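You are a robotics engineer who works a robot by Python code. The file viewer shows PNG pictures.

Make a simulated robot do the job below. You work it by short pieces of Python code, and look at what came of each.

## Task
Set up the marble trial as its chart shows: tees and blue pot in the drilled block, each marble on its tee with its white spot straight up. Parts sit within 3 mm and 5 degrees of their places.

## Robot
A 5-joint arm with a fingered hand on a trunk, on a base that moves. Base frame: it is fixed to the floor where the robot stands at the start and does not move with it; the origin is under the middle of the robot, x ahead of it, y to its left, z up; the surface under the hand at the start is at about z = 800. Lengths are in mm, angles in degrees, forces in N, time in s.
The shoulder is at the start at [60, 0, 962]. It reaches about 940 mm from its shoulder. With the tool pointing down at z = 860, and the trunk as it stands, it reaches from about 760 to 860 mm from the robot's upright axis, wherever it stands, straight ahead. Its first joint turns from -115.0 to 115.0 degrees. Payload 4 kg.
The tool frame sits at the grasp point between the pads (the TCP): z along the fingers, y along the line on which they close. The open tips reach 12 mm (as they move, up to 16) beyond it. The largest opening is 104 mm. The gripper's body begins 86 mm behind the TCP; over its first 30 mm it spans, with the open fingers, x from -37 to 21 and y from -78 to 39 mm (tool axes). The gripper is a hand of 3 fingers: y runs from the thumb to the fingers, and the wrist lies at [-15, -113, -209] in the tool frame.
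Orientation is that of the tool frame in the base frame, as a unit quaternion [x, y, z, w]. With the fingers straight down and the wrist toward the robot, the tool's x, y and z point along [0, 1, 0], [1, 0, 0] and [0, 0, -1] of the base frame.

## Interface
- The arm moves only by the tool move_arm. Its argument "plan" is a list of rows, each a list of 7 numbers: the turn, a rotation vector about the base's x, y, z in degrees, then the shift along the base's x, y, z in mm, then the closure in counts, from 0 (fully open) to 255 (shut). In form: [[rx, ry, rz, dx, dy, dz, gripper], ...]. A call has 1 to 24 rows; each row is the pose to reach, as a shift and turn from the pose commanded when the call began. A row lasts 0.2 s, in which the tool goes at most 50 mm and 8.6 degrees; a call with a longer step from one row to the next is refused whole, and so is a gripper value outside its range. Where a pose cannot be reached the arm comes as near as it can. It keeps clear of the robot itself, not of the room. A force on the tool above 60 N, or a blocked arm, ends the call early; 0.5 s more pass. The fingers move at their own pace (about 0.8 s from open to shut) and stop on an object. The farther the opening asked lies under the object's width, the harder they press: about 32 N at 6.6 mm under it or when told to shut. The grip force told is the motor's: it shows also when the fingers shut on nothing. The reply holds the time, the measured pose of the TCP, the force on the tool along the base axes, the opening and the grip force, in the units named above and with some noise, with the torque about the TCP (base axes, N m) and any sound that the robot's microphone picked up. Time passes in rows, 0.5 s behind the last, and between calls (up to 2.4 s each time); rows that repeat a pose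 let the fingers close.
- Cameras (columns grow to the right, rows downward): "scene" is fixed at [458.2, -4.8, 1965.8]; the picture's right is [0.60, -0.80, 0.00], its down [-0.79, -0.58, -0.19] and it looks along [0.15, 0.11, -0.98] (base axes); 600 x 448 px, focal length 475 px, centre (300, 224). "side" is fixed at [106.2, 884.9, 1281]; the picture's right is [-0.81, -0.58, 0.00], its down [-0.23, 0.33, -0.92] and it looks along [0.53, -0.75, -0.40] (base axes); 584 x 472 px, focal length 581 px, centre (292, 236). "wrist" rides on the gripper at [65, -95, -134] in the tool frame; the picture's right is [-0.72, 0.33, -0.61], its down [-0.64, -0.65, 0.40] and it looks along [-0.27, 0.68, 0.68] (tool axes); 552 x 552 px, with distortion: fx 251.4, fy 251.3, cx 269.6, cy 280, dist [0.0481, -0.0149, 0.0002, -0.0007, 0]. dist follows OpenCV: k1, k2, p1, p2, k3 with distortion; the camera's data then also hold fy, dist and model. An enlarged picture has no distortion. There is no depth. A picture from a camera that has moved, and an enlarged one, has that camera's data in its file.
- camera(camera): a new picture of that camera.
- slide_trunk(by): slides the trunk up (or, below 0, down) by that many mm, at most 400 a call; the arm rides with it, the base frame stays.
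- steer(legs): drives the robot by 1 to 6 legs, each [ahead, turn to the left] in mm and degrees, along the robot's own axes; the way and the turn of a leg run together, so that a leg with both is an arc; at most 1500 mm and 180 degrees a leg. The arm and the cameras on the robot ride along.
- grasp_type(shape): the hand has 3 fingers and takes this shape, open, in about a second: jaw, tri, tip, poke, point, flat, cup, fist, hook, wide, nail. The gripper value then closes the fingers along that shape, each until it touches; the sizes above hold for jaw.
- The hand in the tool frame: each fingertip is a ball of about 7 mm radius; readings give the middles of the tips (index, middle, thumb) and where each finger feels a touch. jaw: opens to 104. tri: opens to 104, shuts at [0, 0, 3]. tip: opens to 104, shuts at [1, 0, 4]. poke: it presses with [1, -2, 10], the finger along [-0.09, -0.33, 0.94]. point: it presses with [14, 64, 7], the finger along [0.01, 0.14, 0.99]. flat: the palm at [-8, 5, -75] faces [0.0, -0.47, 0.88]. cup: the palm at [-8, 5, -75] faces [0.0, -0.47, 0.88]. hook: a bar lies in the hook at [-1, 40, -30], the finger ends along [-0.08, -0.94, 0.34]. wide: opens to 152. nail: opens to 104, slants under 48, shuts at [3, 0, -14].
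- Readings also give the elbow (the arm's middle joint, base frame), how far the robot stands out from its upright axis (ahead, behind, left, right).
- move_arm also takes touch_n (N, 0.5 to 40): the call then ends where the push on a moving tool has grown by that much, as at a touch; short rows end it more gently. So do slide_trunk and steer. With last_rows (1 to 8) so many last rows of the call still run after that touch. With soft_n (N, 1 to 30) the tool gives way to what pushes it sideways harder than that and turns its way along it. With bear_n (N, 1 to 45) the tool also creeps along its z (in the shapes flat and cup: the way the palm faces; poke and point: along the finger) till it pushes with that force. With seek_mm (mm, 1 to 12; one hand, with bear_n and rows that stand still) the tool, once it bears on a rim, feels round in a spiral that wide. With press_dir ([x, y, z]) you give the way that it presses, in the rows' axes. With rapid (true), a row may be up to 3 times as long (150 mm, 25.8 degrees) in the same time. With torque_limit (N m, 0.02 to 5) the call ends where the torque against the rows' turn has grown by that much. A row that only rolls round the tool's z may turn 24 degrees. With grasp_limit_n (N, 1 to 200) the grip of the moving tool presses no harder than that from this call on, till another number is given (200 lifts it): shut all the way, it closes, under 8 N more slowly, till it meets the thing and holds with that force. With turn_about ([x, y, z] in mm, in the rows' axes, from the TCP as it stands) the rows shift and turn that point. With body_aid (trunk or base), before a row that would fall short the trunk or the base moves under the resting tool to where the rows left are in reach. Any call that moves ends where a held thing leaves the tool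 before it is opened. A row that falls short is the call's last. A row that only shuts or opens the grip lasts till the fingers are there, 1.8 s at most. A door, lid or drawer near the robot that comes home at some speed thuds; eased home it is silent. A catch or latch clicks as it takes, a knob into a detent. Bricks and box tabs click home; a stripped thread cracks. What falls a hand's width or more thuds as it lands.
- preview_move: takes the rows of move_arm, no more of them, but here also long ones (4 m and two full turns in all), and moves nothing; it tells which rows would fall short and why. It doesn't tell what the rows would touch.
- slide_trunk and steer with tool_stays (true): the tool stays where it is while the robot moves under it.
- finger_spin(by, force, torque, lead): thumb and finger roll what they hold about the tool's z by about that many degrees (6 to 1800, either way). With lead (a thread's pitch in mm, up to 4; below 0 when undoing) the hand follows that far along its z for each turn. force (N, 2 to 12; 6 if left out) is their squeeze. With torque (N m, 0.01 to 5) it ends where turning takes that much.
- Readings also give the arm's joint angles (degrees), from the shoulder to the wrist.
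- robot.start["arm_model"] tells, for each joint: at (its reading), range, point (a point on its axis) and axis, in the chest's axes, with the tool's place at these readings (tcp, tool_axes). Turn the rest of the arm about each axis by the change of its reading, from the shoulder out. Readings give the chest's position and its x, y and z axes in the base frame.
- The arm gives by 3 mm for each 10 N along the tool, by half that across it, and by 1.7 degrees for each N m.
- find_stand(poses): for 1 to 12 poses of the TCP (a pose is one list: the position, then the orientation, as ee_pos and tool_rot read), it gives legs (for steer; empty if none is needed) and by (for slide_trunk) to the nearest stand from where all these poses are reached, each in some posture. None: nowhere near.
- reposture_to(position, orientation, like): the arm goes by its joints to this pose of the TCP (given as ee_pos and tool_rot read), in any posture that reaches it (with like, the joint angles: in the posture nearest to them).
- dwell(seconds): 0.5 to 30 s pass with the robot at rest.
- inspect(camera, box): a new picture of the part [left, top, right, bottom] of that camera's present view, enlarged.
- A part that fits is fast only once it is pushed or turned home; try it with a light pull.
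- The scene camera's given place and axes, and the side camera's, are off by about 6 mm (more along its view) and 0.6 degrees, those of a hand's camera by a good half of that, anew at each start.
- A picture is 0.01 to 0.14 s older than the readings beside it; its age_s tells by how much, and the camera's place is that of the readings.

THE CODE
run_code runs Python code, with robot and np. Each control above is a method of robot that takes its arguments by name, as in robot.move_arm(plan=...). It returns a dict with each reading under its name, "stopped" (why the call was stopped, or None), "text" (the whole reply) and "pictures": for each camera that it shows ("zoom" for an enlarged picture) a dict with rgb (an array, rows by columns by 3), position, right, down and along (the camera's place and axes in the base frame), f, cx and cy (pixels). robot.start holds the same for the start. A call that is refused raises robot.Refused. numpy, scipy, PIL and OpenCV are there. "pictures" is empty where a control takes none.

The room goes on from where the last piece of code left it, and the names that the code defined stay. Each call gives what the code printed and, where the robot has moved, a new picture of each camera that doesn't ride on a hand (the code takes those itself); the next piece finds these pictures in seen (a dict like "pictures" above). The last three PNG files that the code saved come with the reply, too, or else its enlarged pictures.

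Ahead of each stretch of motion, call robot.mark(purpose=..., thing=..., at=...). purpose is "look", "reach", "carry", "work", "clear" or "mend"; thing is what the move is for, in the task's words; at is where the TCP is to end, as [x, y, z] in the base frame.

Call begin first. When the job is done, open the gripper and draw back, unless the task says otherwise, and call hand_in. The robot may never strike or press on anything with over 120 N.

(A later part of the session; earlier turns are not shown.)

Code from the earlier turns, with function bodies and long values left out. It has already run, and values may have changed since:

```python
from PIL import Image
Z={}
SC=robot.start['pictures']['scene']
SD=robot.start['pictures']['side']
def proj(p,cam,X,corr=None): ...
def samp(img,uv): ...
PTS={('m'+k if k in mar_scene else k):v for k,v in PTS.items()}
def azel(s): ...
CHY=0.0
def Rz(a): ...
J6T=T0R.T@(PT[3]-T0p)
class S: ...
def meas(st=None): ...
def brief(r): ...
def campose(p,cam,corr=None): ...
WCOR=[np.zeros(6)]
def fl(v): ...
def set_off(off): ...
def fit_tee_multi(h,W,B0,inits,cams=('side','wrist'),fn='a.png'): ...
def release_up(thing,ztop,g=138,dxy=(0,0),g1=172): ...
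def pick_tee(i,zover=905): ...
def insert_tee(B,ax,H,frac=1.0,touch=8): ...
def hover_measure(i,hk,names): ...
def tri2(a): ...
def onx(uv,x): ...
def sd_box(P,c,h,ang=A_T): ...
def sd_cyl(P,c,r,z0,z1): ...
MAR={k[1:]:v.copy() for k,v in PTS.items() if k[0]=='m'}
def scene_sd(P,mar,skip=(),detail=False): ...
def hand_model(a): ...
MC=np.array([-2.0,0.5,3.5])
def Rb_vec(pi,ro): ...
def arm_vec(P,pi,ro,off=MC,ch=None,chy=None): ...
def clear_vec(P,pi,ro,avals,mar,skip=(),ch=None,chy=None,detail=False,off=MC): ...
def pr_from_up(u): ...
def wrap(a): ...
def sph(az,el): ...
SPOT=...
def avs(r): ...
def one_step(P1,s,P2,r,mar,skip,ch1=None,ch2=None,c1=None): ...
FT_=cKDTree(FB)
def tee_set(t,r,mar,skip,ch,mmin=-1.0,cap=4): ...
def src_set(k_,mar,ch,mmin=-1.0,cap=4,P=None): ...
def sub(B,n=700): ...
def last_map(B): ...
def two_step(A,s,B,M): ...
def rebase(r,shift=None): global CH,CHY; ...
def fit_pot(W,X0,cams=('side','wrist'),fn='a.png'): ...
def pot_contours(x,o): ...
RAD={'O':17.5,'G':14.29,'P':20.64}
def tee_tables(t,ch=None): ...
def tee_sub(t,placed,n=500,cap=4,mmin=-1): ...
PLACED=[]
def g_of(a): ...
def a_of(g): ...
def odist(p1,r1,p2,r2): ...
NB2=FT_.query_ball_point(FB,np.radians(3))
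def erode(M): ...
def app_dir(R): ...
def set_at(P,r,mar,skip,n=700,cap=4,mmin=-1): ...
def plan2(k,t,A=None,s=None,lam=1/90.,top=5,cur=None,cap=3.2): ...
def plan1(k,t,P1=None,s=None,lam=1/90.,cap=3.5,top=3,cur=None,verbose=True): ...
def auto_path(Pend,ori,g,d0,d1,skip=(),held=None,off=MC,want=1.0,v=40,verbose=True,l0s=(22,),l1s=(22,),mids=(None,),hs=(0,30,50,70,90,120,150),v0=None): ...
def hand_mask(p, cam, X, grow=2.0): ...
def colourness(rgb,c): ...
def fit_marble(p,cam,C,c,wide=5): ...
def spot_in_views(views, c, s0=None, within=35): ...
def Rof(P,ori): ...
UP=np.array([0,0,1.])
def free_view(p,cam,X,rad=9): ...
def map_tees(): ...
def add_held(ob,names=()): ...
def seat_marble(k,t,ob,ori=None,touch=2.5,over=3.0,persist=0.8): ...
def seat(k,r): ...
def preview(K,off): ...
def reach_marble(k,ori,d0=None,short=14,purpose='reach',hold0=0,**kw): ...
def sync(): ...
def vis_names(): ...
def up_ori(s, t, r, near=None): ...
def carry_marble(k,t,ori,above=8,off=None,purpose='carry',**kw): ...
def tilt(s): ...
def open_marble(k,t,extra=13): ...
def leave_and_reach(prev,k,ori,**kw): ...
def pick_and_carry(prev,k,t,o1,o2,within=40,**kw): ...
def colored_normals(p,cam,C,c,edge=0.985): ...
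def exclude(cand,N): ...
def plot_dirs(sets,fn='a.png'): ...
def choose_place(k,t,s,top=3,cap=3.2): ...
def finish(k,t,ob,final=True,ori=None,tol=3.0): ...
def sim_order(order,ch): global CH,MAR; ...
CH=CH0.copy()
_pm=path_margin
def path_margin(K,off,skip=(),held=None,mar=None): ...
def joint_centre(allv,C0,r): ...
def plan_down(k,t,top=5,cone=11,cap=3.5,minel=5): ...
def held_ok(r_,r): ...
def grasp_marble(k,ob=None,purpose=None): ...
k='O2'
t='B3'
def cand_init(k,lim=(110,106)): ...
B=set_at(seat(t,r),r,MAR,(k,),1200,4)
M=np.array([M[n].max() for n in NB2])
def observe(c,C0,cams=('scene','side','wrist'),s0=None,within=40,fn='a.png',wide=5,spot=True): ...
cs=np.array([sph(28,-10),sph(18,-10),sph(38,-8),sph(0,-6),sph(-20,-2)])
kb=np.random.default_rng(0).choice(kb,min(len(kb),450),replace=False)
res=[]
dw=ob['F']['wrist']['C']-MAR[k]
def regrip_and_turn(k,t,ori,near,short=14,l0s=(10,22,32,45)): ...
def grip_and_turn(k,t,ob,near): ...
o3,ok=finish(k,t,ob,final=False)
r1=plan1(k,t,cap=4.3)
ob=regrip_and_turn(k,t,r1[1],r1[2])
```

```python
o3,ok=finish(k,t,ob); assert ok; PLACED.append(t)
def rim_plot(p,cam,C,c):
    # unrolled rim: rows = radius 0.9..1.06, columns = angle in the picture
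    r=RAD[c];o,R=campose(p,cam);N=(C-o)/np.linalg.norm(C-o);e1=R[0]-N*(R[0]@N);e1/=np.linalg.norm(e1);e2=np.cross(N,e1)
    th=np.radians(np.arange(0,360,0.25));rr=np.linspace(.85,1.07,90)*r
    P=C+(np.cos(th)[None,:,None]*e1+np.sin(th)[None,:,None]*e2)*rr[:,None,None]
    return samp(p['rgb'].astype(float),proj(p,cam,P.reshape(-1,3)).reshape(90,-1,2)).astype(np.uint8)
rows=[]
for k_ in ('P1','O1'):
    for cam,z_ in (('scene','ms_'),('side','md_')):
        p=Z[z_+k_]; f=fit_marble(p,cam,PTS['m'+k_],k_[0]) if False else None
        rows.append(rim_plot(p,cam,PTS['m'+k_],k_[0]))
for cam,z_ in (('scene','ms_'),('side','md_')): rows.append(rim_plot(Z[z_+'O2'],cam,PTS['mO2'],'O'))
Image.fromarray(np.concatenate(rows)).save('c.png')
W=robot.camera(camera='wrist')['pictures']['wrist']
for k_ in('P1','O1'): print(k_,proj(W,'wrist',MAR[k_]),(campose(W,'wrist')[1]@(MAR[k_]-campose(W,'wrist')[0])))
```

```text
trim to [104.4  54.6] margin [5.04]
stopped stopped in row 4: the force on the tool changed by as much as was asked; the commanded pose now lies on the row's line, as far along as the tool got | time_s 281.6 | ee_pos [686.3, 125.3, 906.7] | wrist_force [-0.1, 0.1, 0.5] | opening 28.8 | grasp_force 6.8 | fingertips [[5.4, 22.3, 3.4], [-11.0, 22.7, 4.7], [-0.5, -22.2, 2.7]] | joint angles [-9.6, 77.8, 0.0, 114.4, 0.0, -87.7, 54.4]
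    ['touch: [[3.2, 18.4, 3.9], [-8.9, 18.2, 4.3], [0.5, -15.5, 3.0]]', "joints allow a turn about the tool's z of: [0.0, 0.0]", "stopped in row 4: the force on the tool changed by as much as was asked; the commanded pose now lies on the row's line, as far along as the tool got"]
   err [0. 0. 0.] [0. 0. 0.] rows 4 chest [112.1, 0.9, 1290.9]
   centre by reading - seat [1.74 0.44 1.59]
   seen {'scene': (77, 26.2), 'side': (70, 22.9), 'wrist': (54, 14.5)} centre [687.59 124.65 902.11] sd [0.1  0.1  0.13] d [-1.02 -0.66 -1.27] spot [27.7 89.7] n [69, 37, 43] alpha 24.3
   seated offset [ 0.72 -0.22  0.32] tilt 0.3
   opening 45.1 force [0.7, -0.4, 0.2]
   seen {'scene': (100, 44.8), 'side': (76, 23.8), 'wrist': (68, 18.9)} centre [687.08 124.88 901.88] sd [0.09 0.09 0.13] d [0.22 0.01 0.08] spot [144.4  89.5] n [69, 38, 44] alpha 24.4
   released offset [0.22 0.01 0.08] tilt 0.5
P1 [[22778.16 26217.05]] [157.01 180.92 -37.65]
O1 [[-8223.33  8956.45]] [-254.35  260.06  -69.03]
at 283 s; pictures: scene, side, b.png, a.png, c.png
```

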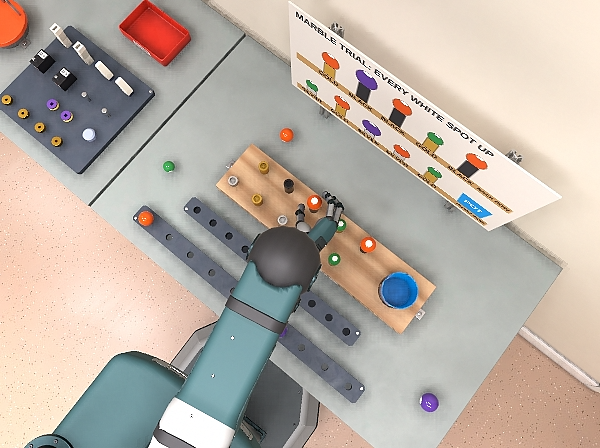

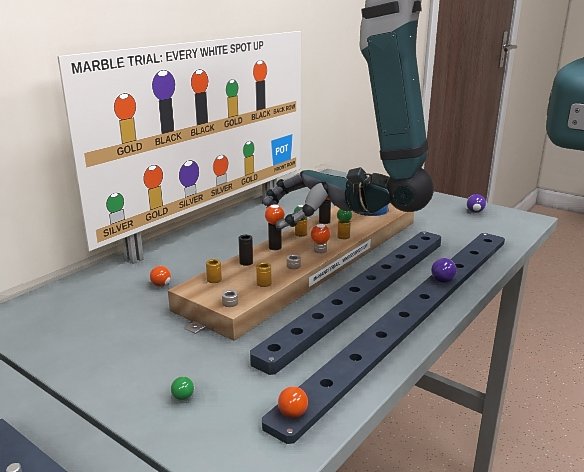

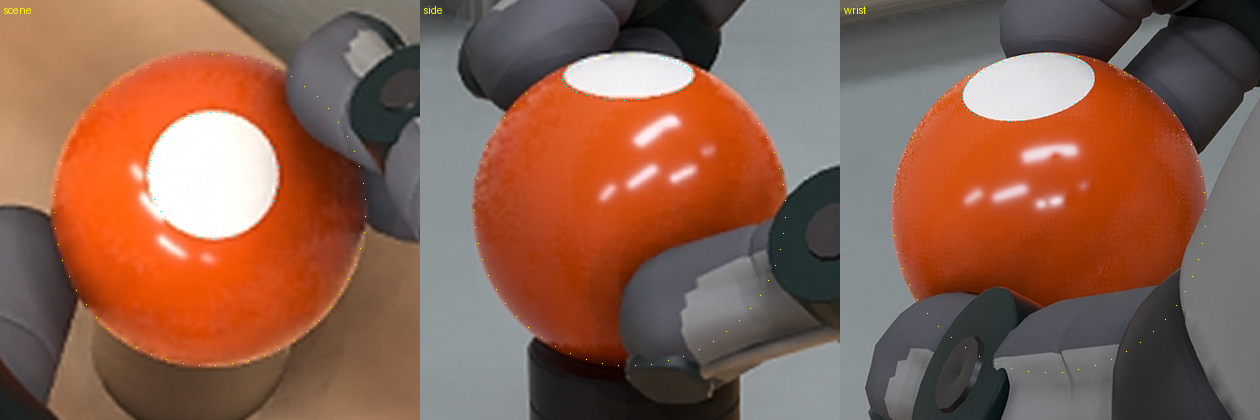

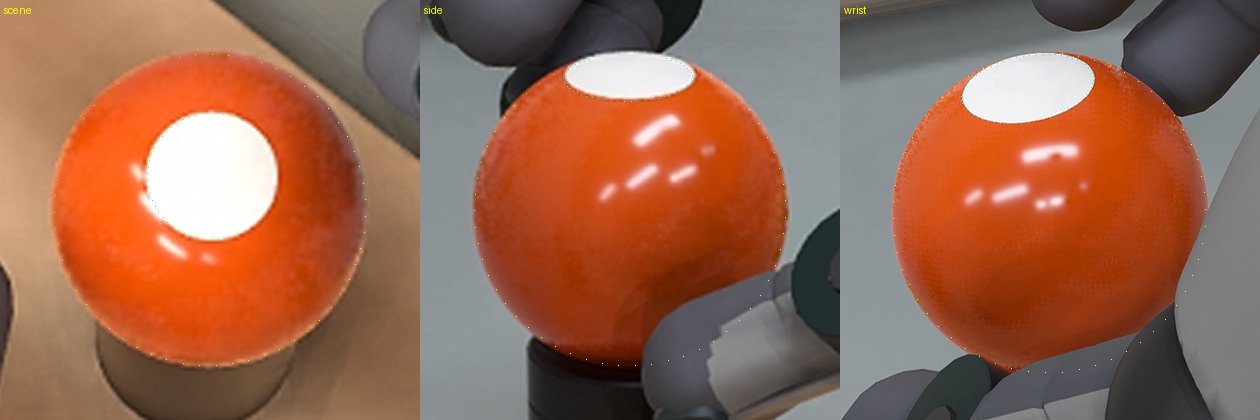

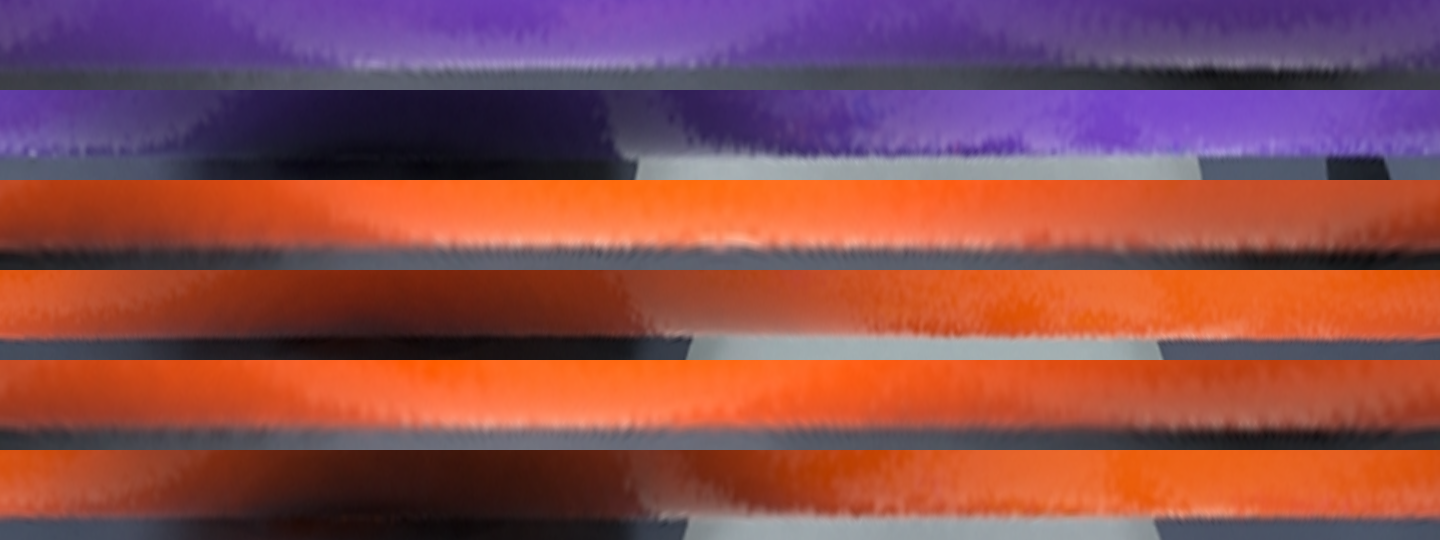

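```python
CAMT=np.array([65.,-95,-134])-MC;CAMT/=np.linalg.norm(CAMT)
def best_pick(k,t,cand,top=6,thr=1.8,nA=150):
    r=RAD[k[0]];A=set_at(MAR[k],r,MAR,(k,),nA,4,2.0);B=set_at(seat(t,r),r,MAR,(k,),1000,4,-1);M=last_map(B);M=np.array([M[n].max() for n in NB2])
    Bp=sub({a:b[(B['m']>thr)&(B['pi']<175)] for a,b in B.items()},200); cs=cand[np.random.default_rng(0).choice(len(cand),min(len(cand),80),replace=False)];res=[]
    for i in range(len(A['m'])):
        s2=np.einsum('bij,sj->bsi',Bp['R'],cs@A['R'][i]); mm=M[FT_.query(s2.reshape(-1,3))[1]].reshape(-1,len(cs))
        f=(mm.max(0)>thr).mean(); v=A['R'][i]@CAMT; vis=(cs@v>np.cos(np.radians(95))).mean(); e=odist(S.pitch,S.roll,A['pi'][i],A['ro'][i])
        res.append((f+0.4*vis-e/900,(float(A['pi'][i]),float(A['ro'][i])),A['m'][i].round(1),round(f,2),round(vis,2),azel(v),round(e)))
    res.sort(key=lambda x:-x[0])
    for x in res[:top]: print('  ',*x[1:])
    return res,B,M
k='P1';t='B2';c0=cand_init(k,(110,104));print(len(c0),azel(c0.mean(0)/np.linalg.norm(c0.mean(0))))
res,B,M=best_pick(k,t,c0)
```

```text
1072 [-73.8 -62.6]
   (230.0, 126.0) 2.7 1.0 0.46 [-15.7  22.5] 144
   (236.0, 135.0) 3.0 1.0 0.49 [-16.6  18.8] 154
   (230.0, 132.0) 4.0 1.0 0.46 [-16.9  23.8] 148
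   (236.0, 141.0) 2.5 0.99 0.49 [-17.4  20.4] 157
   (230.0, 138.0) 4.0 1.0 0.44 [-17.8  25.2] 151
   (227.0, 129.0) 2.5 1.0 0.41 [-16.7  26. ] 143
at 283 s; pictures: none, as the robot has not moved
```

```python
for x in [x for x in res if x[1][0]<175][:8]: print(*x[1:])
print(sorted([(x[1]) for x in res if x[1][0]<175 and x[1][1]<0]))
```

```text
(128.0, 54.0) 2.3 0.91 0.04 [156.4  55.6] 24
(128.0, 51.0) 2.4 0.91 0.04 [155.3  54.7] 24
(128.0, -57.0) 2.3 0.88 0.31 [176.7  19.9] 114
(128.0, 39.0) 3.2 0.89 0.04 [152.  51.] 28
(131.0, 45.0) 4.0 0.89 0.04 [151.6  55.7] 28
(131.0, 42.0) 3.9 0.89 0.04 [150.9  54.7] 29
(128.0, -54.0) 3.4 0.88 0.29 [175.3  20.5] 111
(131.0, -42.0) 2.2 0.89 0.22 [169.3  26.2] 100
[(128.0, -57.0), (128.0, -54.0), (128.0, -51.0), (128.0, -48.0), (128.0, -45.0), (128.0, -33.0), (128.0, -30.0), (128.0, -27.0), (128.0, -24.0), (128.0, -21.0), (128.0, -18.0), (131.0, -42.0), (131.0, -36.0), (131.0, -33.0), (131.0, -30.0), (131.0, -9.0), (131.0, -6.0)]
at 283 s; pictures: none, as the robot has not moved
```

```python
def vis_frac(P,ori,st,lim=92):
    # fraction of spot directions (tool frame) seen by the fixed or wrist cameras, with the hand model as blocker
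    p,R,q,jm,E=arm_vec(P,ori[0],ori[1]);p,R,E=p[0],R[0],E[0];C,r_,_=hand_model(RAD[k[0]]+5.5);Cw=p+C@R.T;Wp=p+R@J6T
    Cw=np.r_[Cw,[Wp+(E-Wp)*t_ for t_ in np.linspace(.1,1,10)]];r_=np.r_[r_+1,[48]*10];s=st@R.T;vis=np.zeros(len(s),bool)
    for o in (campose(SC,'scene')[0],campose(SD,'side')[0]):
        v=(o-P)/np.linalg.norm(o-P); n=s+v*0.35;n/=np.linalg.norm(n,axis=1)[:,None];X=P+RAD[k[0]]*n
        b=((Cw[None]-X[:,None])*v).sum(2);dd=((Cw[None]-X[:,None])**2).sum(2)-b*b;blk=((dd<r_**2)&(b>0)).any(1)
        vis|=(s@v>np.cos(np.radians(lim)))&~blk
    return vis
o1=(131.,44.);R1=Rof(MAR[k],o1);st=c0@R1;st=st[np.random.default_rng(0).choice(len(st),150,replace=False)]
Bp={a:b[(B['m']>1.8)&(B['pi']<175)] for a,b in B.items()}
s2=np.einsum('bij,sj->bsi',Bp['R'],st); mm=M[FT_.query(s2.reshape(-1,3))[1]].reshape(-1,len(st))
fr=(mm>1.8).mean(1)
for lo,hi in((-120,-70),(-70,-40),(-40,-10),(-10,20),(20,50),(50,100)):
    kk=np.where((Bp['ro']>=lo)&(Bp['ro']<hi))[0]; i=kk[fr[kk].argmax()]; o=(Bp['pi'][i],Bp['ro'][i])
    print(o,'feasible',fr[i].round(2),'any in band',(mm[kk].max(0)>1.8).mean().round(2),'visible at tee',vis_frac(seat(t,RAD['P'])+UP*10,o,st).mean().round(2))
for o in((120,0),(110,-20),(110,-40),(100,-40),(143,-20),(125,-40),(105,-60)): print(o,vis_frac(np.array([600,150,960.]),o,st).mean().round(2))
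```

```text
(np.float64(95.0), np.float64(-96.0)) feasible 0.85 any in band 0.86 visible at tee 0.72
(np.float64(92.0), np.float64(-66.0)) feasible 0.79 any in band 0.84 visible at tee 0.74
(np.float64(107.0), np.float64(-39.0)) feasible 0.54 any in band 0.69 visible at tee 0.48
(np.float64(173.0), np.float64(18.0)) feasible 0.49 any in band 0.63 visible at tee 0.0
(np.float64(173.0), np.float64(27.0)) feasible 0.51 any in band 0.65 visible at tee 0.0
(np.float64(170.0), np.float64(51.0)) feasible 0.47 any in band 0.57 visible at tee 0.22
(120, 0) 0.0
(110, -20) 0.34
(110, -40) 0.5
(100, -40) 0.59
(143, -20) 0.19
(125, -40) 0.38
(105, -60) 0.67
at 283 s; pictures: none, as the robot has not moved
```

```python
def pick_blind(prev,k,t,o1,o2,c0):
    c=k[0];r=RAD[c];SPOT[k]=sph(0,-90)
    ob=leave_and_reach(prev,k,o1); dw=ob['F']['wrist']['C']-MAR[k]
    assert np.linalg.norm(dw)<3.5 and ob['F']['wrist']['n']>25
    for p,cam,C in ob['views']: c0=exclude(c0,colored_normals(p,cam,C,c,0.97))
    grasp_marble(k,ob); carry_marble(k,t,o2,l0s=(35,55),l1s=(22,35))
    Rn=meas()[1]@S.Rpick.T; cand=c0@Rn.T; sm=cand.mean(0);sm/=np.linalg.norm(sm)
    ob=observe(c,S.Cexp,s0=sm,within=85); print('   hover offset',ob['X']-seat(t,r))
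    for p,cam,C in ob['views']: cand=exclude(cand,colored_normals(p,cam,C,c,0.975))
    plot_dirs([cand],'b.png'); print(len(cand))
    if ob['s'] is not None: print('first pointed',azel(Rn.T@ob['s'])); plan1(k,t,P1=seat(t,r),s=ob['s']); choose_place(k,t,ob['s'])
    return ob,cand
print(clear_vec(seat(t,RAD['P']),96.,-86.,avs(RAD['P']),MAR,(k,),detail=True)[::3])
ob,cand=pick_blind('O2',k,t,o1,(96.,-86.),c0)
```

```text
(array([6.92]), [('joint', array([19.47]))])
   path (0, 28, 22, None) rows 13 min margin -2.4 at [410.  19. 864. 130.  44. 124.] ends 4.0 3.1
Traceback (most recent call last):
  File "code102", line 15, in <module>
    ob,cand=pick_blind('O2',k,t,o1,(96.,-86.),c0)
            ~~~~~~~~~~^^^^^^^^^^^^^^^^^^^^^^^^^^^
  File "code102", line 4, in pick_blind
    ob=leave_and_reach(prev,k,o1); dw=ob['F']['wrist']['C']-MAR[k]
  File "code62", line 4, in leave_and_reach
    r=reach_marble(k,ori,**a); WCOR[0]=np.zeros(6)
  File "code57", line 12, in reach_marble
    assert m>-1.5,'path too tight'
           ^^^^^^
AssertionError: path too tight
at 283 s; pictures: none, as the robot has not moved
```

```python
r=RAD['P']
for o in((131,44),(134,44),(134,39),(137,39),(137,33),(140,33),(140,27),(143,21)):
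    R=Rof(MAR[k],o);d=app_dir(R)
    print(o,clear_vec(MAR[k],*o,avs(r),MAR,(k,))[0].round(1),[arm_vec(MAR[k]+v_,*o)[3].round(1)[0] for v_ in (0*d,d*14,d*36,UP*35,UP*50+[30,15,0])],arm_vec(MAR[k]+d*36,*o)[2].round(0))
```

```text
(131, 44) [4.1] [np.float64(5.1), np.float64(2.6), np.float64(-1.3), np.float64(-1.1), np.float64(-1.9)] [[   5.   90.  148. -107.   44.]]
(134, 44) [2.9] [np.float64(3.9), np.float64(1.5), np.float64(-2.4), np.float64(-2.1), np.float64(-2.6)] [[   5.   87.  149. -102.   44.]]
(134, 39) [2.7] [np.float64(3.7), np.float64(1.2), np.float64(-2.6), np.float64(-2.3), np.float64(-2.8)] [[   5.   86.  150. -102.   39.]]
(137, 39) [1.8] [np.float64(2.8), np.float64(0.3), np.float64(-3.4), np.float64(-3.1), np.float64(-3.3)] [[  5.  83. 150. -96.  39.]]
(137, 33) [1.5] [np.float64(2.5), np.float64(0.1), np.float64(-3.7), np.float64(-3.4), np.float64(-3.4)] [[  4.  82. 151. -95.  33.]]
(140, 33) [0.9] [np.float64(1.9), np.float64(-0.5), np.float64(-4.1), np.float64(-3.9), np.float64(-3.6)] [[  4.  78. 151. -89.  33.]]
(140, 27) [0.7] [np.float64(1.7), np.float64(-0.6), np.float64(-4.3), np.float64(-4.0), np.float64(-3.7)] [[  3.  77. 151. -88.  27.]]
(143, 21) [0.3] [np.float64(1.3), np.float64(-1.0), np.float64(-4.5), np.float64(-4.3), np.float64(-3.6)] [[  2.  73. 151. -81.  21.]]
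at 283 s; pictures: none, as the robot has not moved
```

```python
set_off(MC); P0=S.p+S.R@MC
Kt=np.array([[*(P0+UP*z),S.pitch,S.roll,S.g] for z in np.arange(5,75,5)]); m,D=_pm(Kt,MC,skip=('O2',)); print(m[:40:3].round(1))
C_,r_,_=hand_model(a_of(S.g)); pm,Rm=meas(); X=pm+C_@Rm.T
print([round(float((np.linalg.norm(X+UP*z-MAR['O2'],axis=1)-r_-17.5).min()),1) for z in range(0,40,4)])
```

```text
[ 4.   3.5  3.4  3.8  4.6  5.3  6.2  7.4  8.9 10.5 12.6 15.8 19.1 22.5]
[4.3, 3.8, 3.8, 4.4, 5.4, 7.0, 8.9, 11.1, 13.7, 16.5]
at 283 s; pictures: none, as the robot has not moved
```

```python
robot.mark(purpose='clear',thing='orange marble',at=fl(S.p+UP*70))
r_=robot.slide_trunk(by=70); brief(r_); rebase(r_); print(CH,CHY)
_lar=leave_and_reach
def leave_and_reach(prev,k,ori,**kw):
    if prev is None:
        a=dict(d0=UP*0+[-0.7,0,0.0],skip=(k,),l0s=(5,),l1s=(22,35));a.update(kw); reach_marble(k,ori,**a); WCOR[0]=np.zeros(6)
        ob=observe(k[0],MAR[k],s0=SPOT[k] if SPOT[k][2]>-0.9 else None); print('   wrist delta',ob['F']['wrist']['C']-MAR[k]); return ob
    return _lar(prev,k,ori,**kw)
ob,cand=pick_blind(None,k,t,o1,(96.,-86.),c0)
```

```text
stopped None | time_s 284.1 | ee_pos [684.3, 123.7, 975.4] | wrist_force [-0.3, 0.0, -0.4] | opening 46.2 | grasp_force 0.0 | fingertips [[5.8, 30.8, 3.2], [-10.8, 30.4, 3.5], [0.2, -31.8, 3.4]] | joint angles [-9.6, 77.6, 0.0, 114.6, 0.0, -87.8, 54.4]
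[ 111.3    1.3 1360.5] -0.028647887369217372
   path (0, 5, 22, None) rows 12 min margin 7.4 at [404.  19. 844. 131.  44. 124.] ends 26.0 7.4
stopped None | time_s 286.9 | ee_pos [401.3, 19.8, 848.2] | wrist_force [-0.1, 0.8, 0.3] | opening 52.8 | grasp_force 0.1 | fingertips [[6.7, 32.7, 4.1], [-11.5, 32.1, 3.5], [0.3, -34.9, 2.9]] | joint angles [3.8, 101.9, 0.0, 131.8, 0.0, -102.8, 44.4]
    ["joints allow a turn about the tool's z of: [0.0, 0.0]"]
   err [-1.77  0.04 -0.16] [ 0.41 -0.06  0.11] rows 12 chest [111.2, 1.1, 1360.5]
   seen {'scene': (0, 0.0), 'side': (54, 25.2), 'wrist': (53, 24.0)} centre [406.55  21.6  830.79] sd [0.43 1.19 0.64] d [ 0.16 -0.59 -0.11] no spot
   wrist delta [-0.66 -0.66 -0.19]
   residual [ 1.38  0.41 -0.42] in tool [0.75 0.83 1.  ] force [-0.2, 0.1, -0.2]
stopped None | time_s 289.2 | ee_pos [406.5, 22.1, 834.2] | wrist_force [0.8, -0.6, -0.1] | opening 35.9 | grasp_force 6.5 | fingertips [[5.7, 25.7, 3.2], [-11.3, 24.3, 3.7], [0.5, -26.3, 3.5]] | joint angles [3.3, 103.2, 0.0, 129.0, 0.0, -101.2, 44.6]
    ['mean force: [0.14, 0.1, 0.1]', 'touch: [[5.2, 19.6, 4.1], [-9.0, 20.4, 4.7], [-0.3, -20.9, 2.6]]', "joints allow a turn about the tool's z of: [0.0, 0.0]"]
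   path (0, 35, 22, None) rows 25 min margin 4.7 at [406.  22. 832. 131.  44. 255.] ends 4.7 9.0
stopped None | time_s 295.1 | ee_pos [688.7, 205.7, 911.8] | wrist_force [-0.3, -0.1, -1.1] | opening 35.6 | grasp_force 7.1 | fingertips [[5.7, 25.7, 3.2], [-11.3, 24.3, 3.7], [0.5, -26.3, 3.5]] | joint angles [-25.1, 92.3, 0.0, 96.2, 0.0, -92.6, -85.8]
    ['touch: [[4.8, 20.7, 3.3], [-9.3, 18.6, 3.9], [-0.2, -21.2, 2.8]]', "joints allow a turn about the tool's z of: [0.0, -10.0]"]
   err [ 1.34  2.21 -0.24] [0.26 0.15 0.14] rows 25 chest [111.3, 1.2, 1360.6]
   expected spot [-14.4  24.6]
   seen {'scene': (41, 11.9), 'side': (39, 12.1), 'wrist': (26, 5.1)} centre [690.94 203.43 913.06] sd [0.13 0.11 0.18] d [-0.67 -1.65  0.14] spot [12.4 20.3] n [23, 0, 0] alpha 24.4
   hover offset [0.68 0.56 7.89]
333
first pointed [-32.2 -65. ]
   one step ((161.0, -51.0), (91.7, -61.3), 3.4, 3.7, 144)
   one step ((164.0, -48.0), (94.6, -58.2), 3.1, 4.1, 148)
   one step ((164.0, -51.0), (94.6, -61.3), 2.8, 5.0, 147)
   [(96.0, -86.0), (95.0, -81.0), (161.0, -48.0), (92.0, -60.0)] m [3.2 3.2 3.2 3.2] mid spot [ 9.8 20.2] effort 147
   [(96.0, -86.0), (95.0, -78.0), (161.0, -48.0), (92.0, -60.0)] m [3.2 3.2 3.2 3.2] mid spot [ 8.4 19.4] effort 148
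   [(96.0, -86.0), (95.0, -78.0), (161.0, -45.0), (92.0, -60.0)] m [3.2 3.2 3.2 3.2] mid spot [ 8.4 19.4] effort 150
at 295 s; pictures: scene, side, a.png, b.png
```

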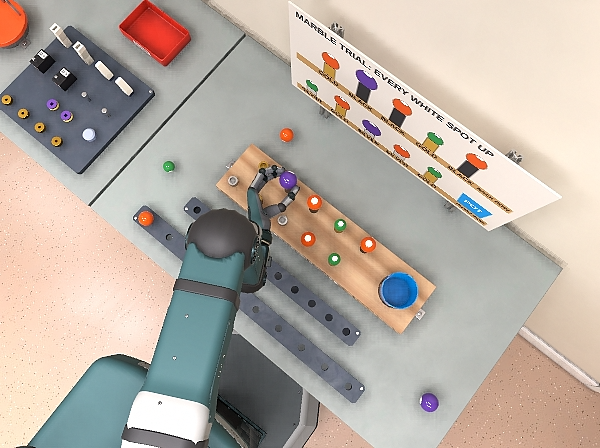

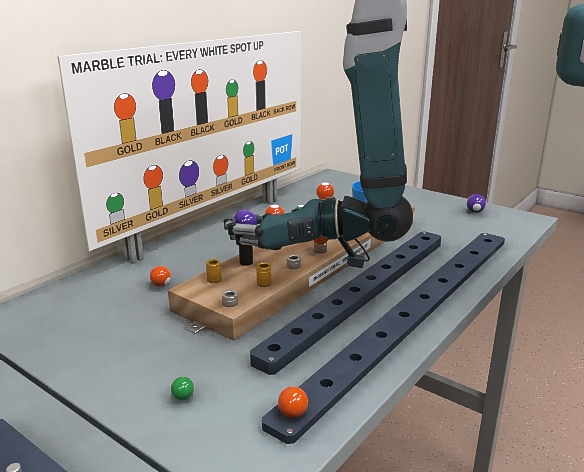

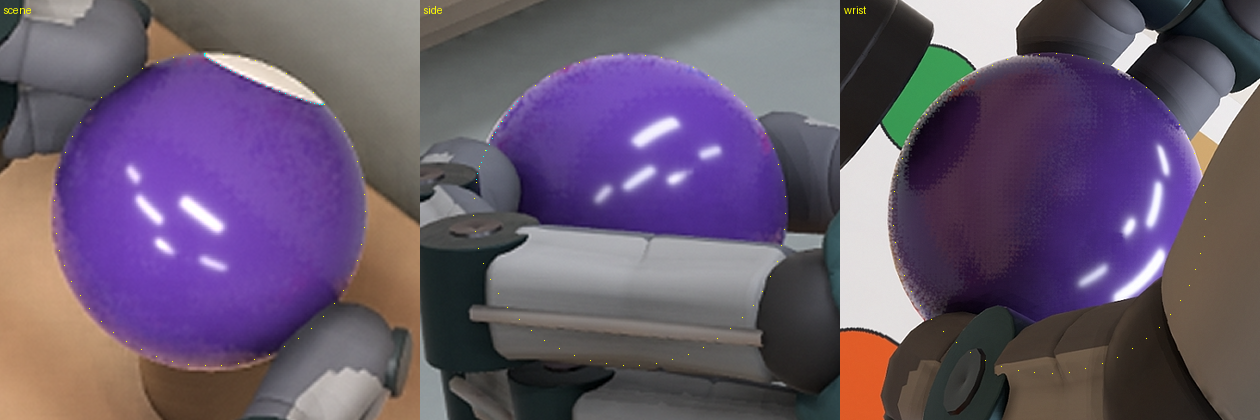

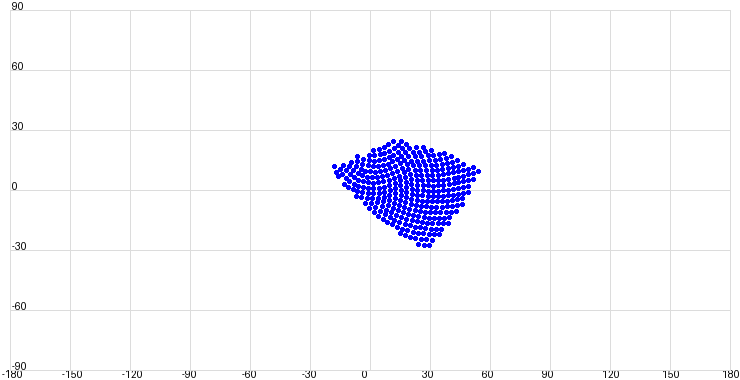

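```python
print(clear_vec(seat(t,r),92.5,-85.,avs(r),MAR,(k,),detail=True)[::3])
oo=(92.5,-85.) if clear_vec(seat(t,r),92.5,-85.,avs(r),MAR,(k,))[0][0]>2.5 else None
o3,ok=finish(k,t,ob,final=False,ori=oo); assert ok
r1=plan1(k,t,cap=4.3)
ob=regrip_and_turn(k,t,r1[1],r1[2])
```

```text
(array([-4.25]), [('joint', array([16.97])), ('trk', 27, 2.7)])
stopped stopped in row 4: the force on the tool changed by as much as was asked; the commanded pose now lies on the row's line, as far along as the tool got | time_s 296.6 | ee_pos [688.2, 204.1, 904.6] | wrist_force [-1.0, 0.1, -1.3] | opening 35.6 | grasp_force 7.4 | fingertips [[5.8, 23.7, 4.2], [-11.3, 24.3, 3.7], [0.5, -26.3, 3.5]] | joint angles [-25.2, 93.4, 0.0, 94.9, 0.0, -92.3, -85.7]
    ['touch: [[5.2, 19.7, 3.5], [-8.7, 19.8, 3.7], [-0.4, -20.6, 2.2]]', "joints allow a turn about the tool's z of: [0.0, -10.0]", "stopped in row 4: the force on the tool changed by as much as was asked; the commanded pose now lies on the row's line, as far along as the tool got"]
   err [0. 0. 0.] [0. 0. 0.] rows 4 chest [111.1, 1.2, 1360.5]
   centre by reading - seat [ 0.18 -1.04  0.69]
   seen {'scene': (49, 14.9), 'side': (38, 13.0), 'wrist': (23, 3.4)} centre [690.32 203.84 906.09] sd [0.11 0.11 0.18] d [-0.12  2.01  0.22] spot [12.5 18.5] n [21, 0] alpha 24.4
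   seated offset [0.06 0.97 0.92] tilt 71.5
   opening 51.9 force [0.4, 0.0, -0.6]
   seen {'scene': (51, 18.8), 'side': (40, 16.2), 'wrist': (27, 2.9)} centre [690.35 202.91 905.8 ] sd [0.11 0.1  0.18] d [0.09 0.04 0.62] spot [12.7 20.1] n [22, 0] alpha 24.4
   released offset [0.09 0.04 0.62] tilt 69.9
   one step ((164.0, -48.0), (94.3, -57.9), 3.1, 4.0, 148)
   one step ((164.0, -51.0), (94.3, -61.1), 2.8, 4.8, 147)
   one step ((167.0, -45.0), (97.3, -54.8), 2.7, 4.0, 152)
   path (0, 10, 4, None) rows 15 min margin 3.7 at [691. 204. 907.  96. -86. 124.] ends 3.8 7.7
stopped None | time_s 301.4 | ee_pos [690.0, 210.1, 919.3] | wrist_force [0.2, -0.5, -0.7] | opening 52.6 | grasp_force 0.1 | fingertips [[5.1, 33.3, 4.0], [-11.3, 33.5, 4.1], [0.2, -34.8, 2.8]] | joint angles [-23.8, 68.1, 0.0, 84.1, 0.0, 11.8, -48.0]
    ["joints allow a turn about the tool's z of: [0.0, 0.0]"]
   err [ 0.71 -0.78 -1.31] [ 0.07 -0.04 -0.04] rows 15 chest [111.2, 1.3, 1360.5]
   seen {'scene': (31, 5.0), 'side': (41, 15.8), 'wrist': (44, 14.3)} centre [690.39 202.95 905.51] sd [0.12 0.14 0.18] d [0.13 0.08 0.33] spot [12.  20.5] n [14, 0, 0] alpha 24.4
   wrist delta [1.44 0.17 0.89]
   residual [-0.68 -0.28  1.06] in tool [ 0.32 -0.95 -0.81] force [-0.2, -0.4, 0.6]
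stopped None | time_s 303.6 | ee_pos [688.8, 204.6, 909.9] | wrist_force [0.3, -0.8, 1.0] | opening 36.2 | grasp_force 7.1 | fingertips [[5.9, 26.5, 4.1], [-10.7, 24.4, 3.9], [-0.5, -26.3, 2.7]] | joint angles [-23.3, 69.5, 0.0, 83.5, 0.0, 11.0, -48.0]
    ['mean force: [0.11, 0.11, -0.05]', 'touch: [[5.6, 21.6, 4.0], [-9.4, 20.1, 3.8], [0.5, -20.1, 3.3]]', "joints allow a turn about the tool's z of: [0.0, 0.0]"]
   seen {'scene': (23, 3.8), 'side': (28, 11.4), 'wrist': (26, 3.7)} centre [690.27 202.82 905.55] sd [0.15 0.16 0.2 ] d [ 0.01 -0.06  0.37] no spot
   final [ 94.4 -58. ] [4.01] [('joint', array([18.62]))]
   path (0, 12, 4, None) rows 14 min margin 4.6 at [691. 204. 908. 164. -48. 255.] ends 4.6 9.0
stopped None | time_s 306.9 | ee_pos [688.4, 202.4, 912.2] | wrist_force [-0.4, -0.4, -0.6] | opening 34.9 | grasp_force 7.0 | fingertips [[6.2, 25.4, 4.5], [-10.7, 24.4, 3.9], [-0.6, -26.2, 2.9]] | joint angles [-23.8, 90.8, 0.0, 98.0, 0.0, -94.3, -57.9]
    ['touch: [[3.8, 21.4, 4.2], [-9.8, 20.1, 4.1], [-1.3, -19.8, 3.1]]', "joints allow a turn about the tool's z of: [0.0, 0.0]"]
   err [ 1.1  -1.6  -0.77] [ 0.04  0.26 -0.14] rows 14 chest [111.3, 1.3, 1360.5]
   expected spot [-8.9 89.7]
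   seen {'scene': (37, 12.7), 'side': (0, 0.0), 'wrist': (22, 2.9)} centre [692.34 201.37 913.79] sd [0.27 0.25 1.01] d [0.98 0.11 1.4 ] spot [164.5  89. ] n [68] alpha 24.5
   hover offset [ 2.08 -1.5   8.62] tilt 1.0
at 307 s; pictures: scene, side, b.png, a.png
```

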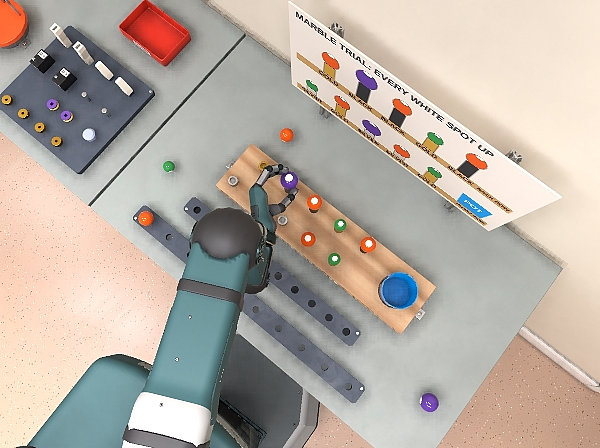

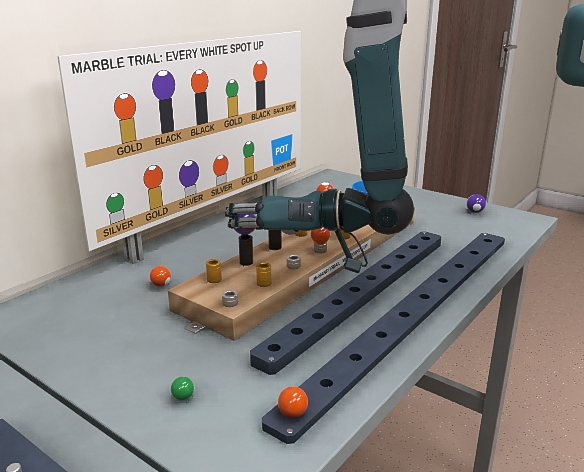

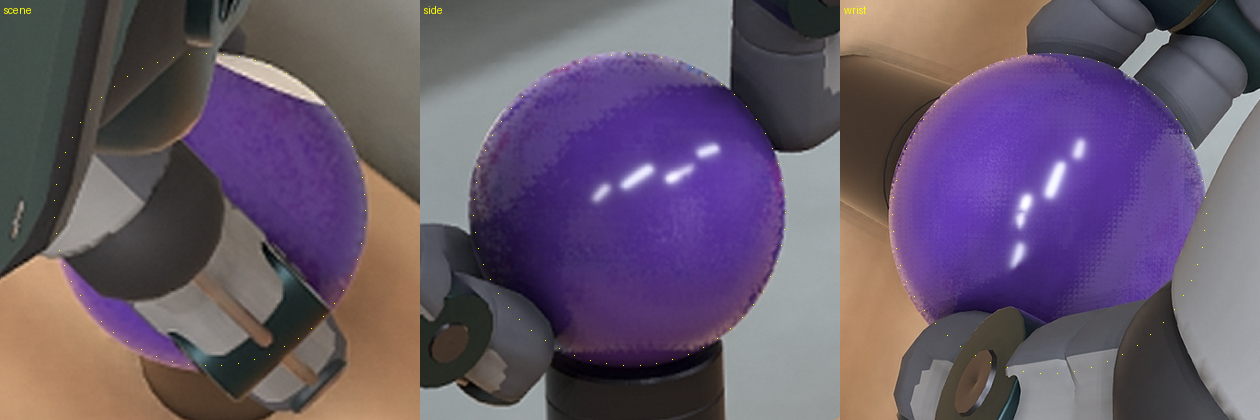

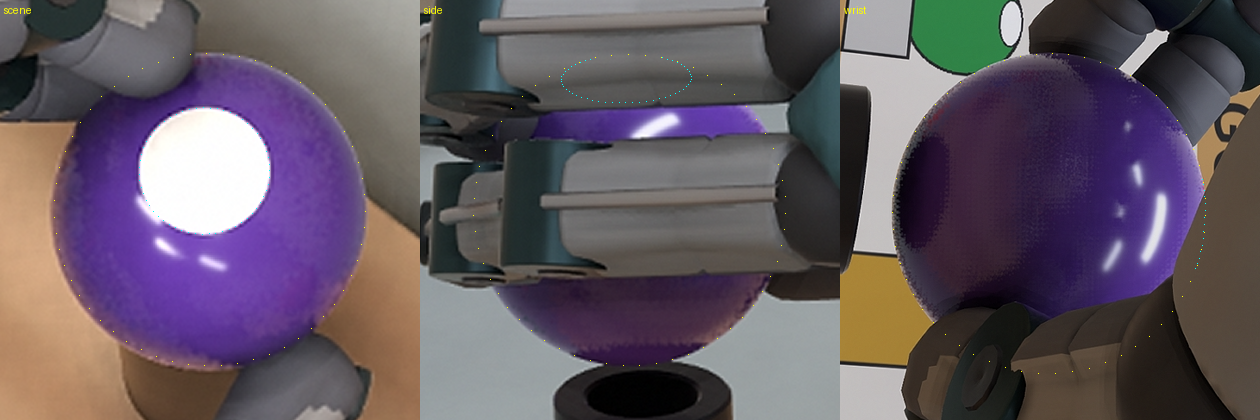

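```python
_col=colourness
def colourness(rgb,c): return np.minimum(_col(rgb,c)*(1.5 if c=='P' else 1),1)
ob=observe('P',ob['X'],s0=ob['s'],within=15,fn=None); print(ob['X']-seat(t,r))
o3,ok=finish(k,t,ob)
if ok:
    PLACED.append(t)
    for k_,t_ in (('P2','F3'),('O5','B1'),('G3','F1')):
        print(k_,t_); plan1(k_,t_,top=2); plan2(k_,t_,top=1)
```

```text
seen {'scene': (44, 16.1), 'side': (16, 2.4), 'wrist': (32, 7.5)} centre [692.67 201.75 911.75] sd [0.15 0.13 0.21] d [ 0.33  0.37 -2.04] spot [164.4  89.1] n [69, 0] alpha 24.5
[ 2.41 -1.13  6.58]
   trim to [ 95.1 -57.4] margin [4.06]
stopped stopped in row 4: the force on the tool changed by as much as was asked; the commanded pose now lies on the row's line, as far along as the tool got | time_s 308.4 | ee_pos [684.9, 204.3, 905.6] | wrist_force [0.0, 0.3, 0.1] | opening 33.1 | grasp_force 7.3 | fingertips [[6.2, 25.4, 4.5], [-10.7, 24.4, 3.9], [1.1, -25.7, 3.8]] | joint angles [-24.0, 91.5, 0.0, 97.5, 0.0, -93.8, -57.5]
    ['touch: [[3.9, 21.2, 3.5], [-8.6, 19.6, 4.2], [-1.2, -19.5, 3.6]]', "joints allow a turn about the tool's z of: [0.0, 0.0]", "stopped in row 4: the force on the tool changed by as much as was asked; the commanded pose now lies on the row's line, as far along as the tool got"]
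   err [0. 0. 0.] [0. 0. 0.] rows 4 chest [111.0, 1.2, 1360.5]
   centre by reading - seat [-1.09  0.79 -0.08]
   seen {'scene': (46, 17.3), 'side': (10, 2.4), 'wrist': (26, 5.1)} centre [690.53 202.98 905.65] sd [0.26 0.24 1.  ] d [ 1.36 -0.68  0.55] spot [-147.8   89. ] n [68, 0] alpha 24.5
   seated offset [0.27 0.11 0.48] tilt 1.0
   opening 53.0 force [0.1, 0.1, -0.3]
   seen {'scene': (60, 28.5), 'side': (16, 1.6), 'wrist': (28, 5.7)} centre [691.28 203.35 902.73] sd [0.15 0.11 0.19] d [ 1.02  0.47 -2.44] spot [-160.1   88.9] n [68, 0] alpha 24.5
   released offset [ 1.02  0.47 -2.44] tilt 1.1
P2 F3
   one step ((116.0, -78.0), (217.5, -112.1), -0.2, -0.4, 136)
   one step ((116.0, -81.0), (217.5, -115.3), -1.5, 0.5, 139)
   [(116.0, -63.0), (122.0, -63.0), (116.0, -78.0), (212.0, -117.0)] m [3.2 3.2 3.2 3.2] mid spot [-175.5   -0.3] effort 135
O5 B1
   one step ((140.0, -30.0), (107.2, 132.3), 4.1, -12.8, 218)
   one step ((137.0, -30.0), (110.1, 132.0), 5.2, -13.0, 214)
   [(131.0, -45.0), (146.0, -18.0), (107.0, -57.0), (134.0, 48.0)] m [3.2 3.2 3.2 3.2] mid spot [167.2   0.6] effort 204
G3 F1
   one step ((110.0, 66.0), (148.3, -94.4), -1.9, -7.5, 289)
   one step ((107.0, 60.0), (151.2, -98.7), -1.4, -7.9, 283)
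   [(137.0, 21.0), (143.0, -24.0), (110.0, 57.0), (131.0, -39.0)] m [2.8 2.7 2.7 2.9] mid spot [-99.5   8.1] effort 262
at 309 s; pictures: scene, side, b.png, a.png
```

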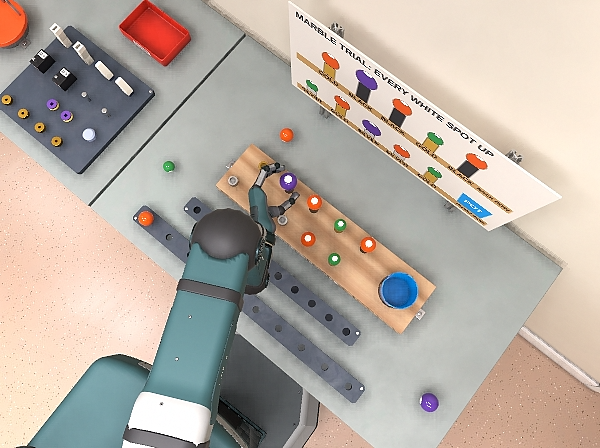

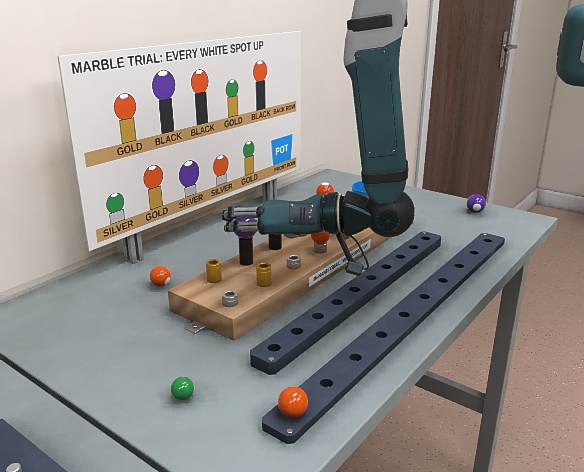

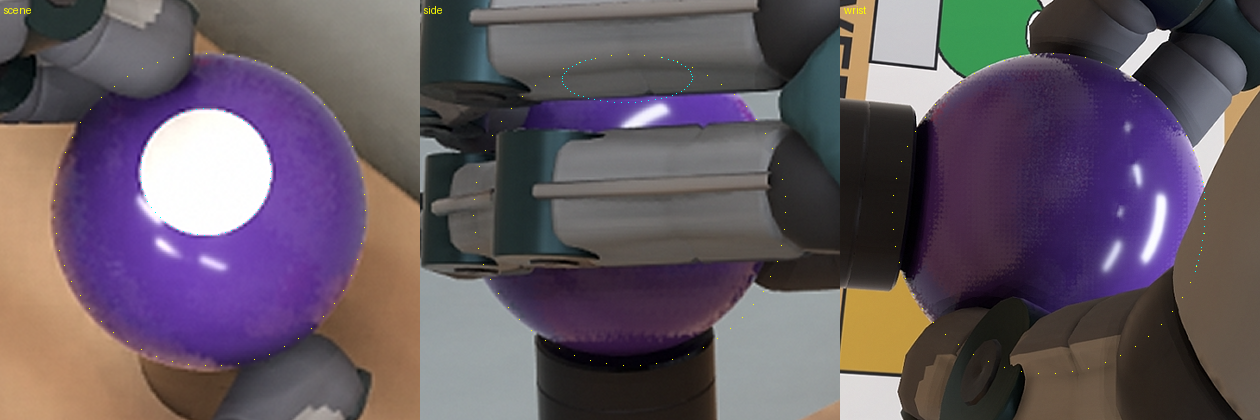

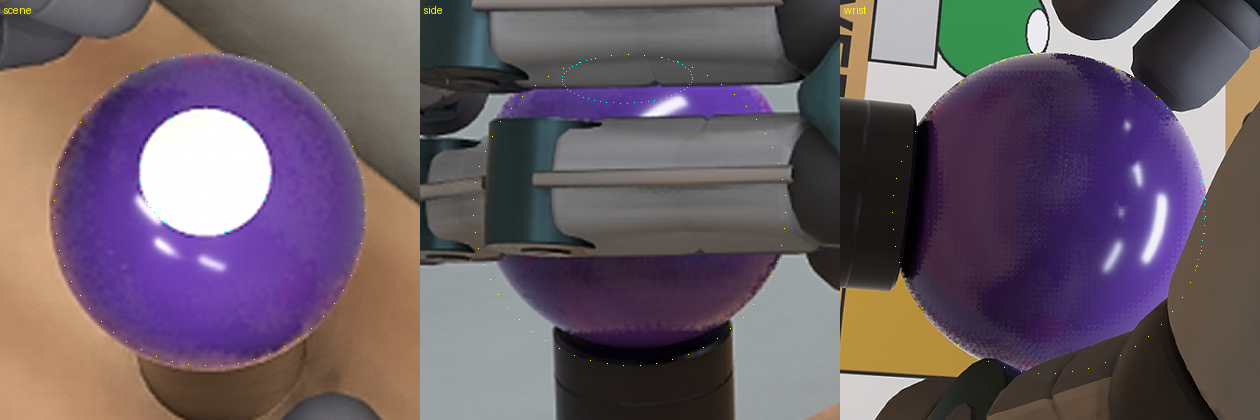

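```python
c1=cand_init('O1',(110,104));print(len(c1),azel(c1.mean(0)/np.linalg.norm(c1.mean(0))))
MAR0={a:b.copy() for a,b in MAR.items()}
for lab,pre in (('now',[]),('after B1',[('O5','B1')]),('after B1,F3',[('O5','B1'),('P2','F3')])):
    MAR={a:b.copy() for a,b in MAR0.items()}
    for k_,t_ in pre: MAR[k_]=seat(t_,RAD[k_[0]])
    print(lab); res,B,M=best_pick('O1','F2',c1,top=2,nA=120)
    for x in [x for x in res if x[1][0]<175][:2]: print('   near',*x[1:])
MAR={a:b.copy() for a,b in MAR0.items()}; MAR['O1']=seat('F2',17.5)
print('with F2 placed'); plan2('O5','B1',top=1,cur=(130,0)); plan2('P2','F3',top=2,cur=(130,0))
MAR={a:b.copy() for a,b in MAR0.items()}
print('O1 to B1'); res,B,M=best_pick('O1','B1',c1,top=2,nA=120)
for x in [x for x in res if x[1][0]<175][:2]: print('   near',*x[1:])
plan1('O5','F2',top=1);plan2('O5','F2',top=1)
```

```text
1021 [-25.5 -75.6]
now
   (131.0, -39.0) 2.1 0.88 0.25 [-138.7   27. ] 40
   (131.0, -42.0) 2.0 0.86 0.25 [-137.6   26.2] 39
   near (131.0, -39.0) 2.1 0.88 0.25 [-138.7   27. ] 40
   near (131.0, -42.0) 2.0 0.86 0.25 [-137.6   26.2] 39
after B1
   (131.0, -42.0) 2.0 0.85 0.25 [-137.6   26.2] 39
   (131.0, -39.0) 2.1 0.85 0.25 [-138.7   27. ] 40
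   near (131.0, -42.0) 2.0 0.85 0.25 [-137.6   26.2] 39
   near (131.0, -39.0) 2.1 0.85 0.25 [-138.7   27. ] 40
after B1,F3
   (131.0, -42.0) 2.0 0.56 0.25 [-137.6   26.2] 39
   (131.0, -39.0) 2.1 0.56 0.25 [-138.7   27. ] 40
   near (131.0, -42.0) 2.0 0.56 0.25 [-137.6   26.2] 39
   near (131.0, -39.0) 2.1 0.56 0.25 [-138.7   27. ] 40
with F2 placed
   [(134.0, -36.0), (161.0, 3.0), (122.0, -54.0), (125.0, 42.0)] m [3.2 3.2 3.2 3.2] mid spot [154.   11.9] effort 216
   [(119.0, -60.0), (122.0, 54.0), (104.0, 33.0), (125.0, 60.0)] m [3.2 3.2 3.2 3.2] mid spot [151.7  58.2] effort 172
   [(116.0, -63.0), (140.0, 15.0), (113.0, 12.0), (128.0, 57.0)] m [3.2 3.1 3.2 3.2] mid spot [139.4  48.6] effort 164
O1 to B1
   (119.0, 51.0) 2.2 0.62 0.04 [-141.2   46.2] 111
   (122.0, 48.0) 2.3 0.59 0.04 [-143.3   48.3] 109
   near (119.0, 51.0) 2.2 0.62 0.04 [-141.2   46.2] 111
   near (122.0, 48.0) 2.3 0.59 0.04 [-143.3   48.3] 109
   one step ((134.0, -60.0), (112.6, 100.1), -1.6, -4.2, 200)
   [(131.0, -45.0), (152.0, 15.0), (128.0, -18.0), (116.0, 69.0)] m [3.2 3.2 3.2 3.2] mid spot [137.3  17.7] effort 192
at 309 s; pictures: none, as the robot has not moved
```

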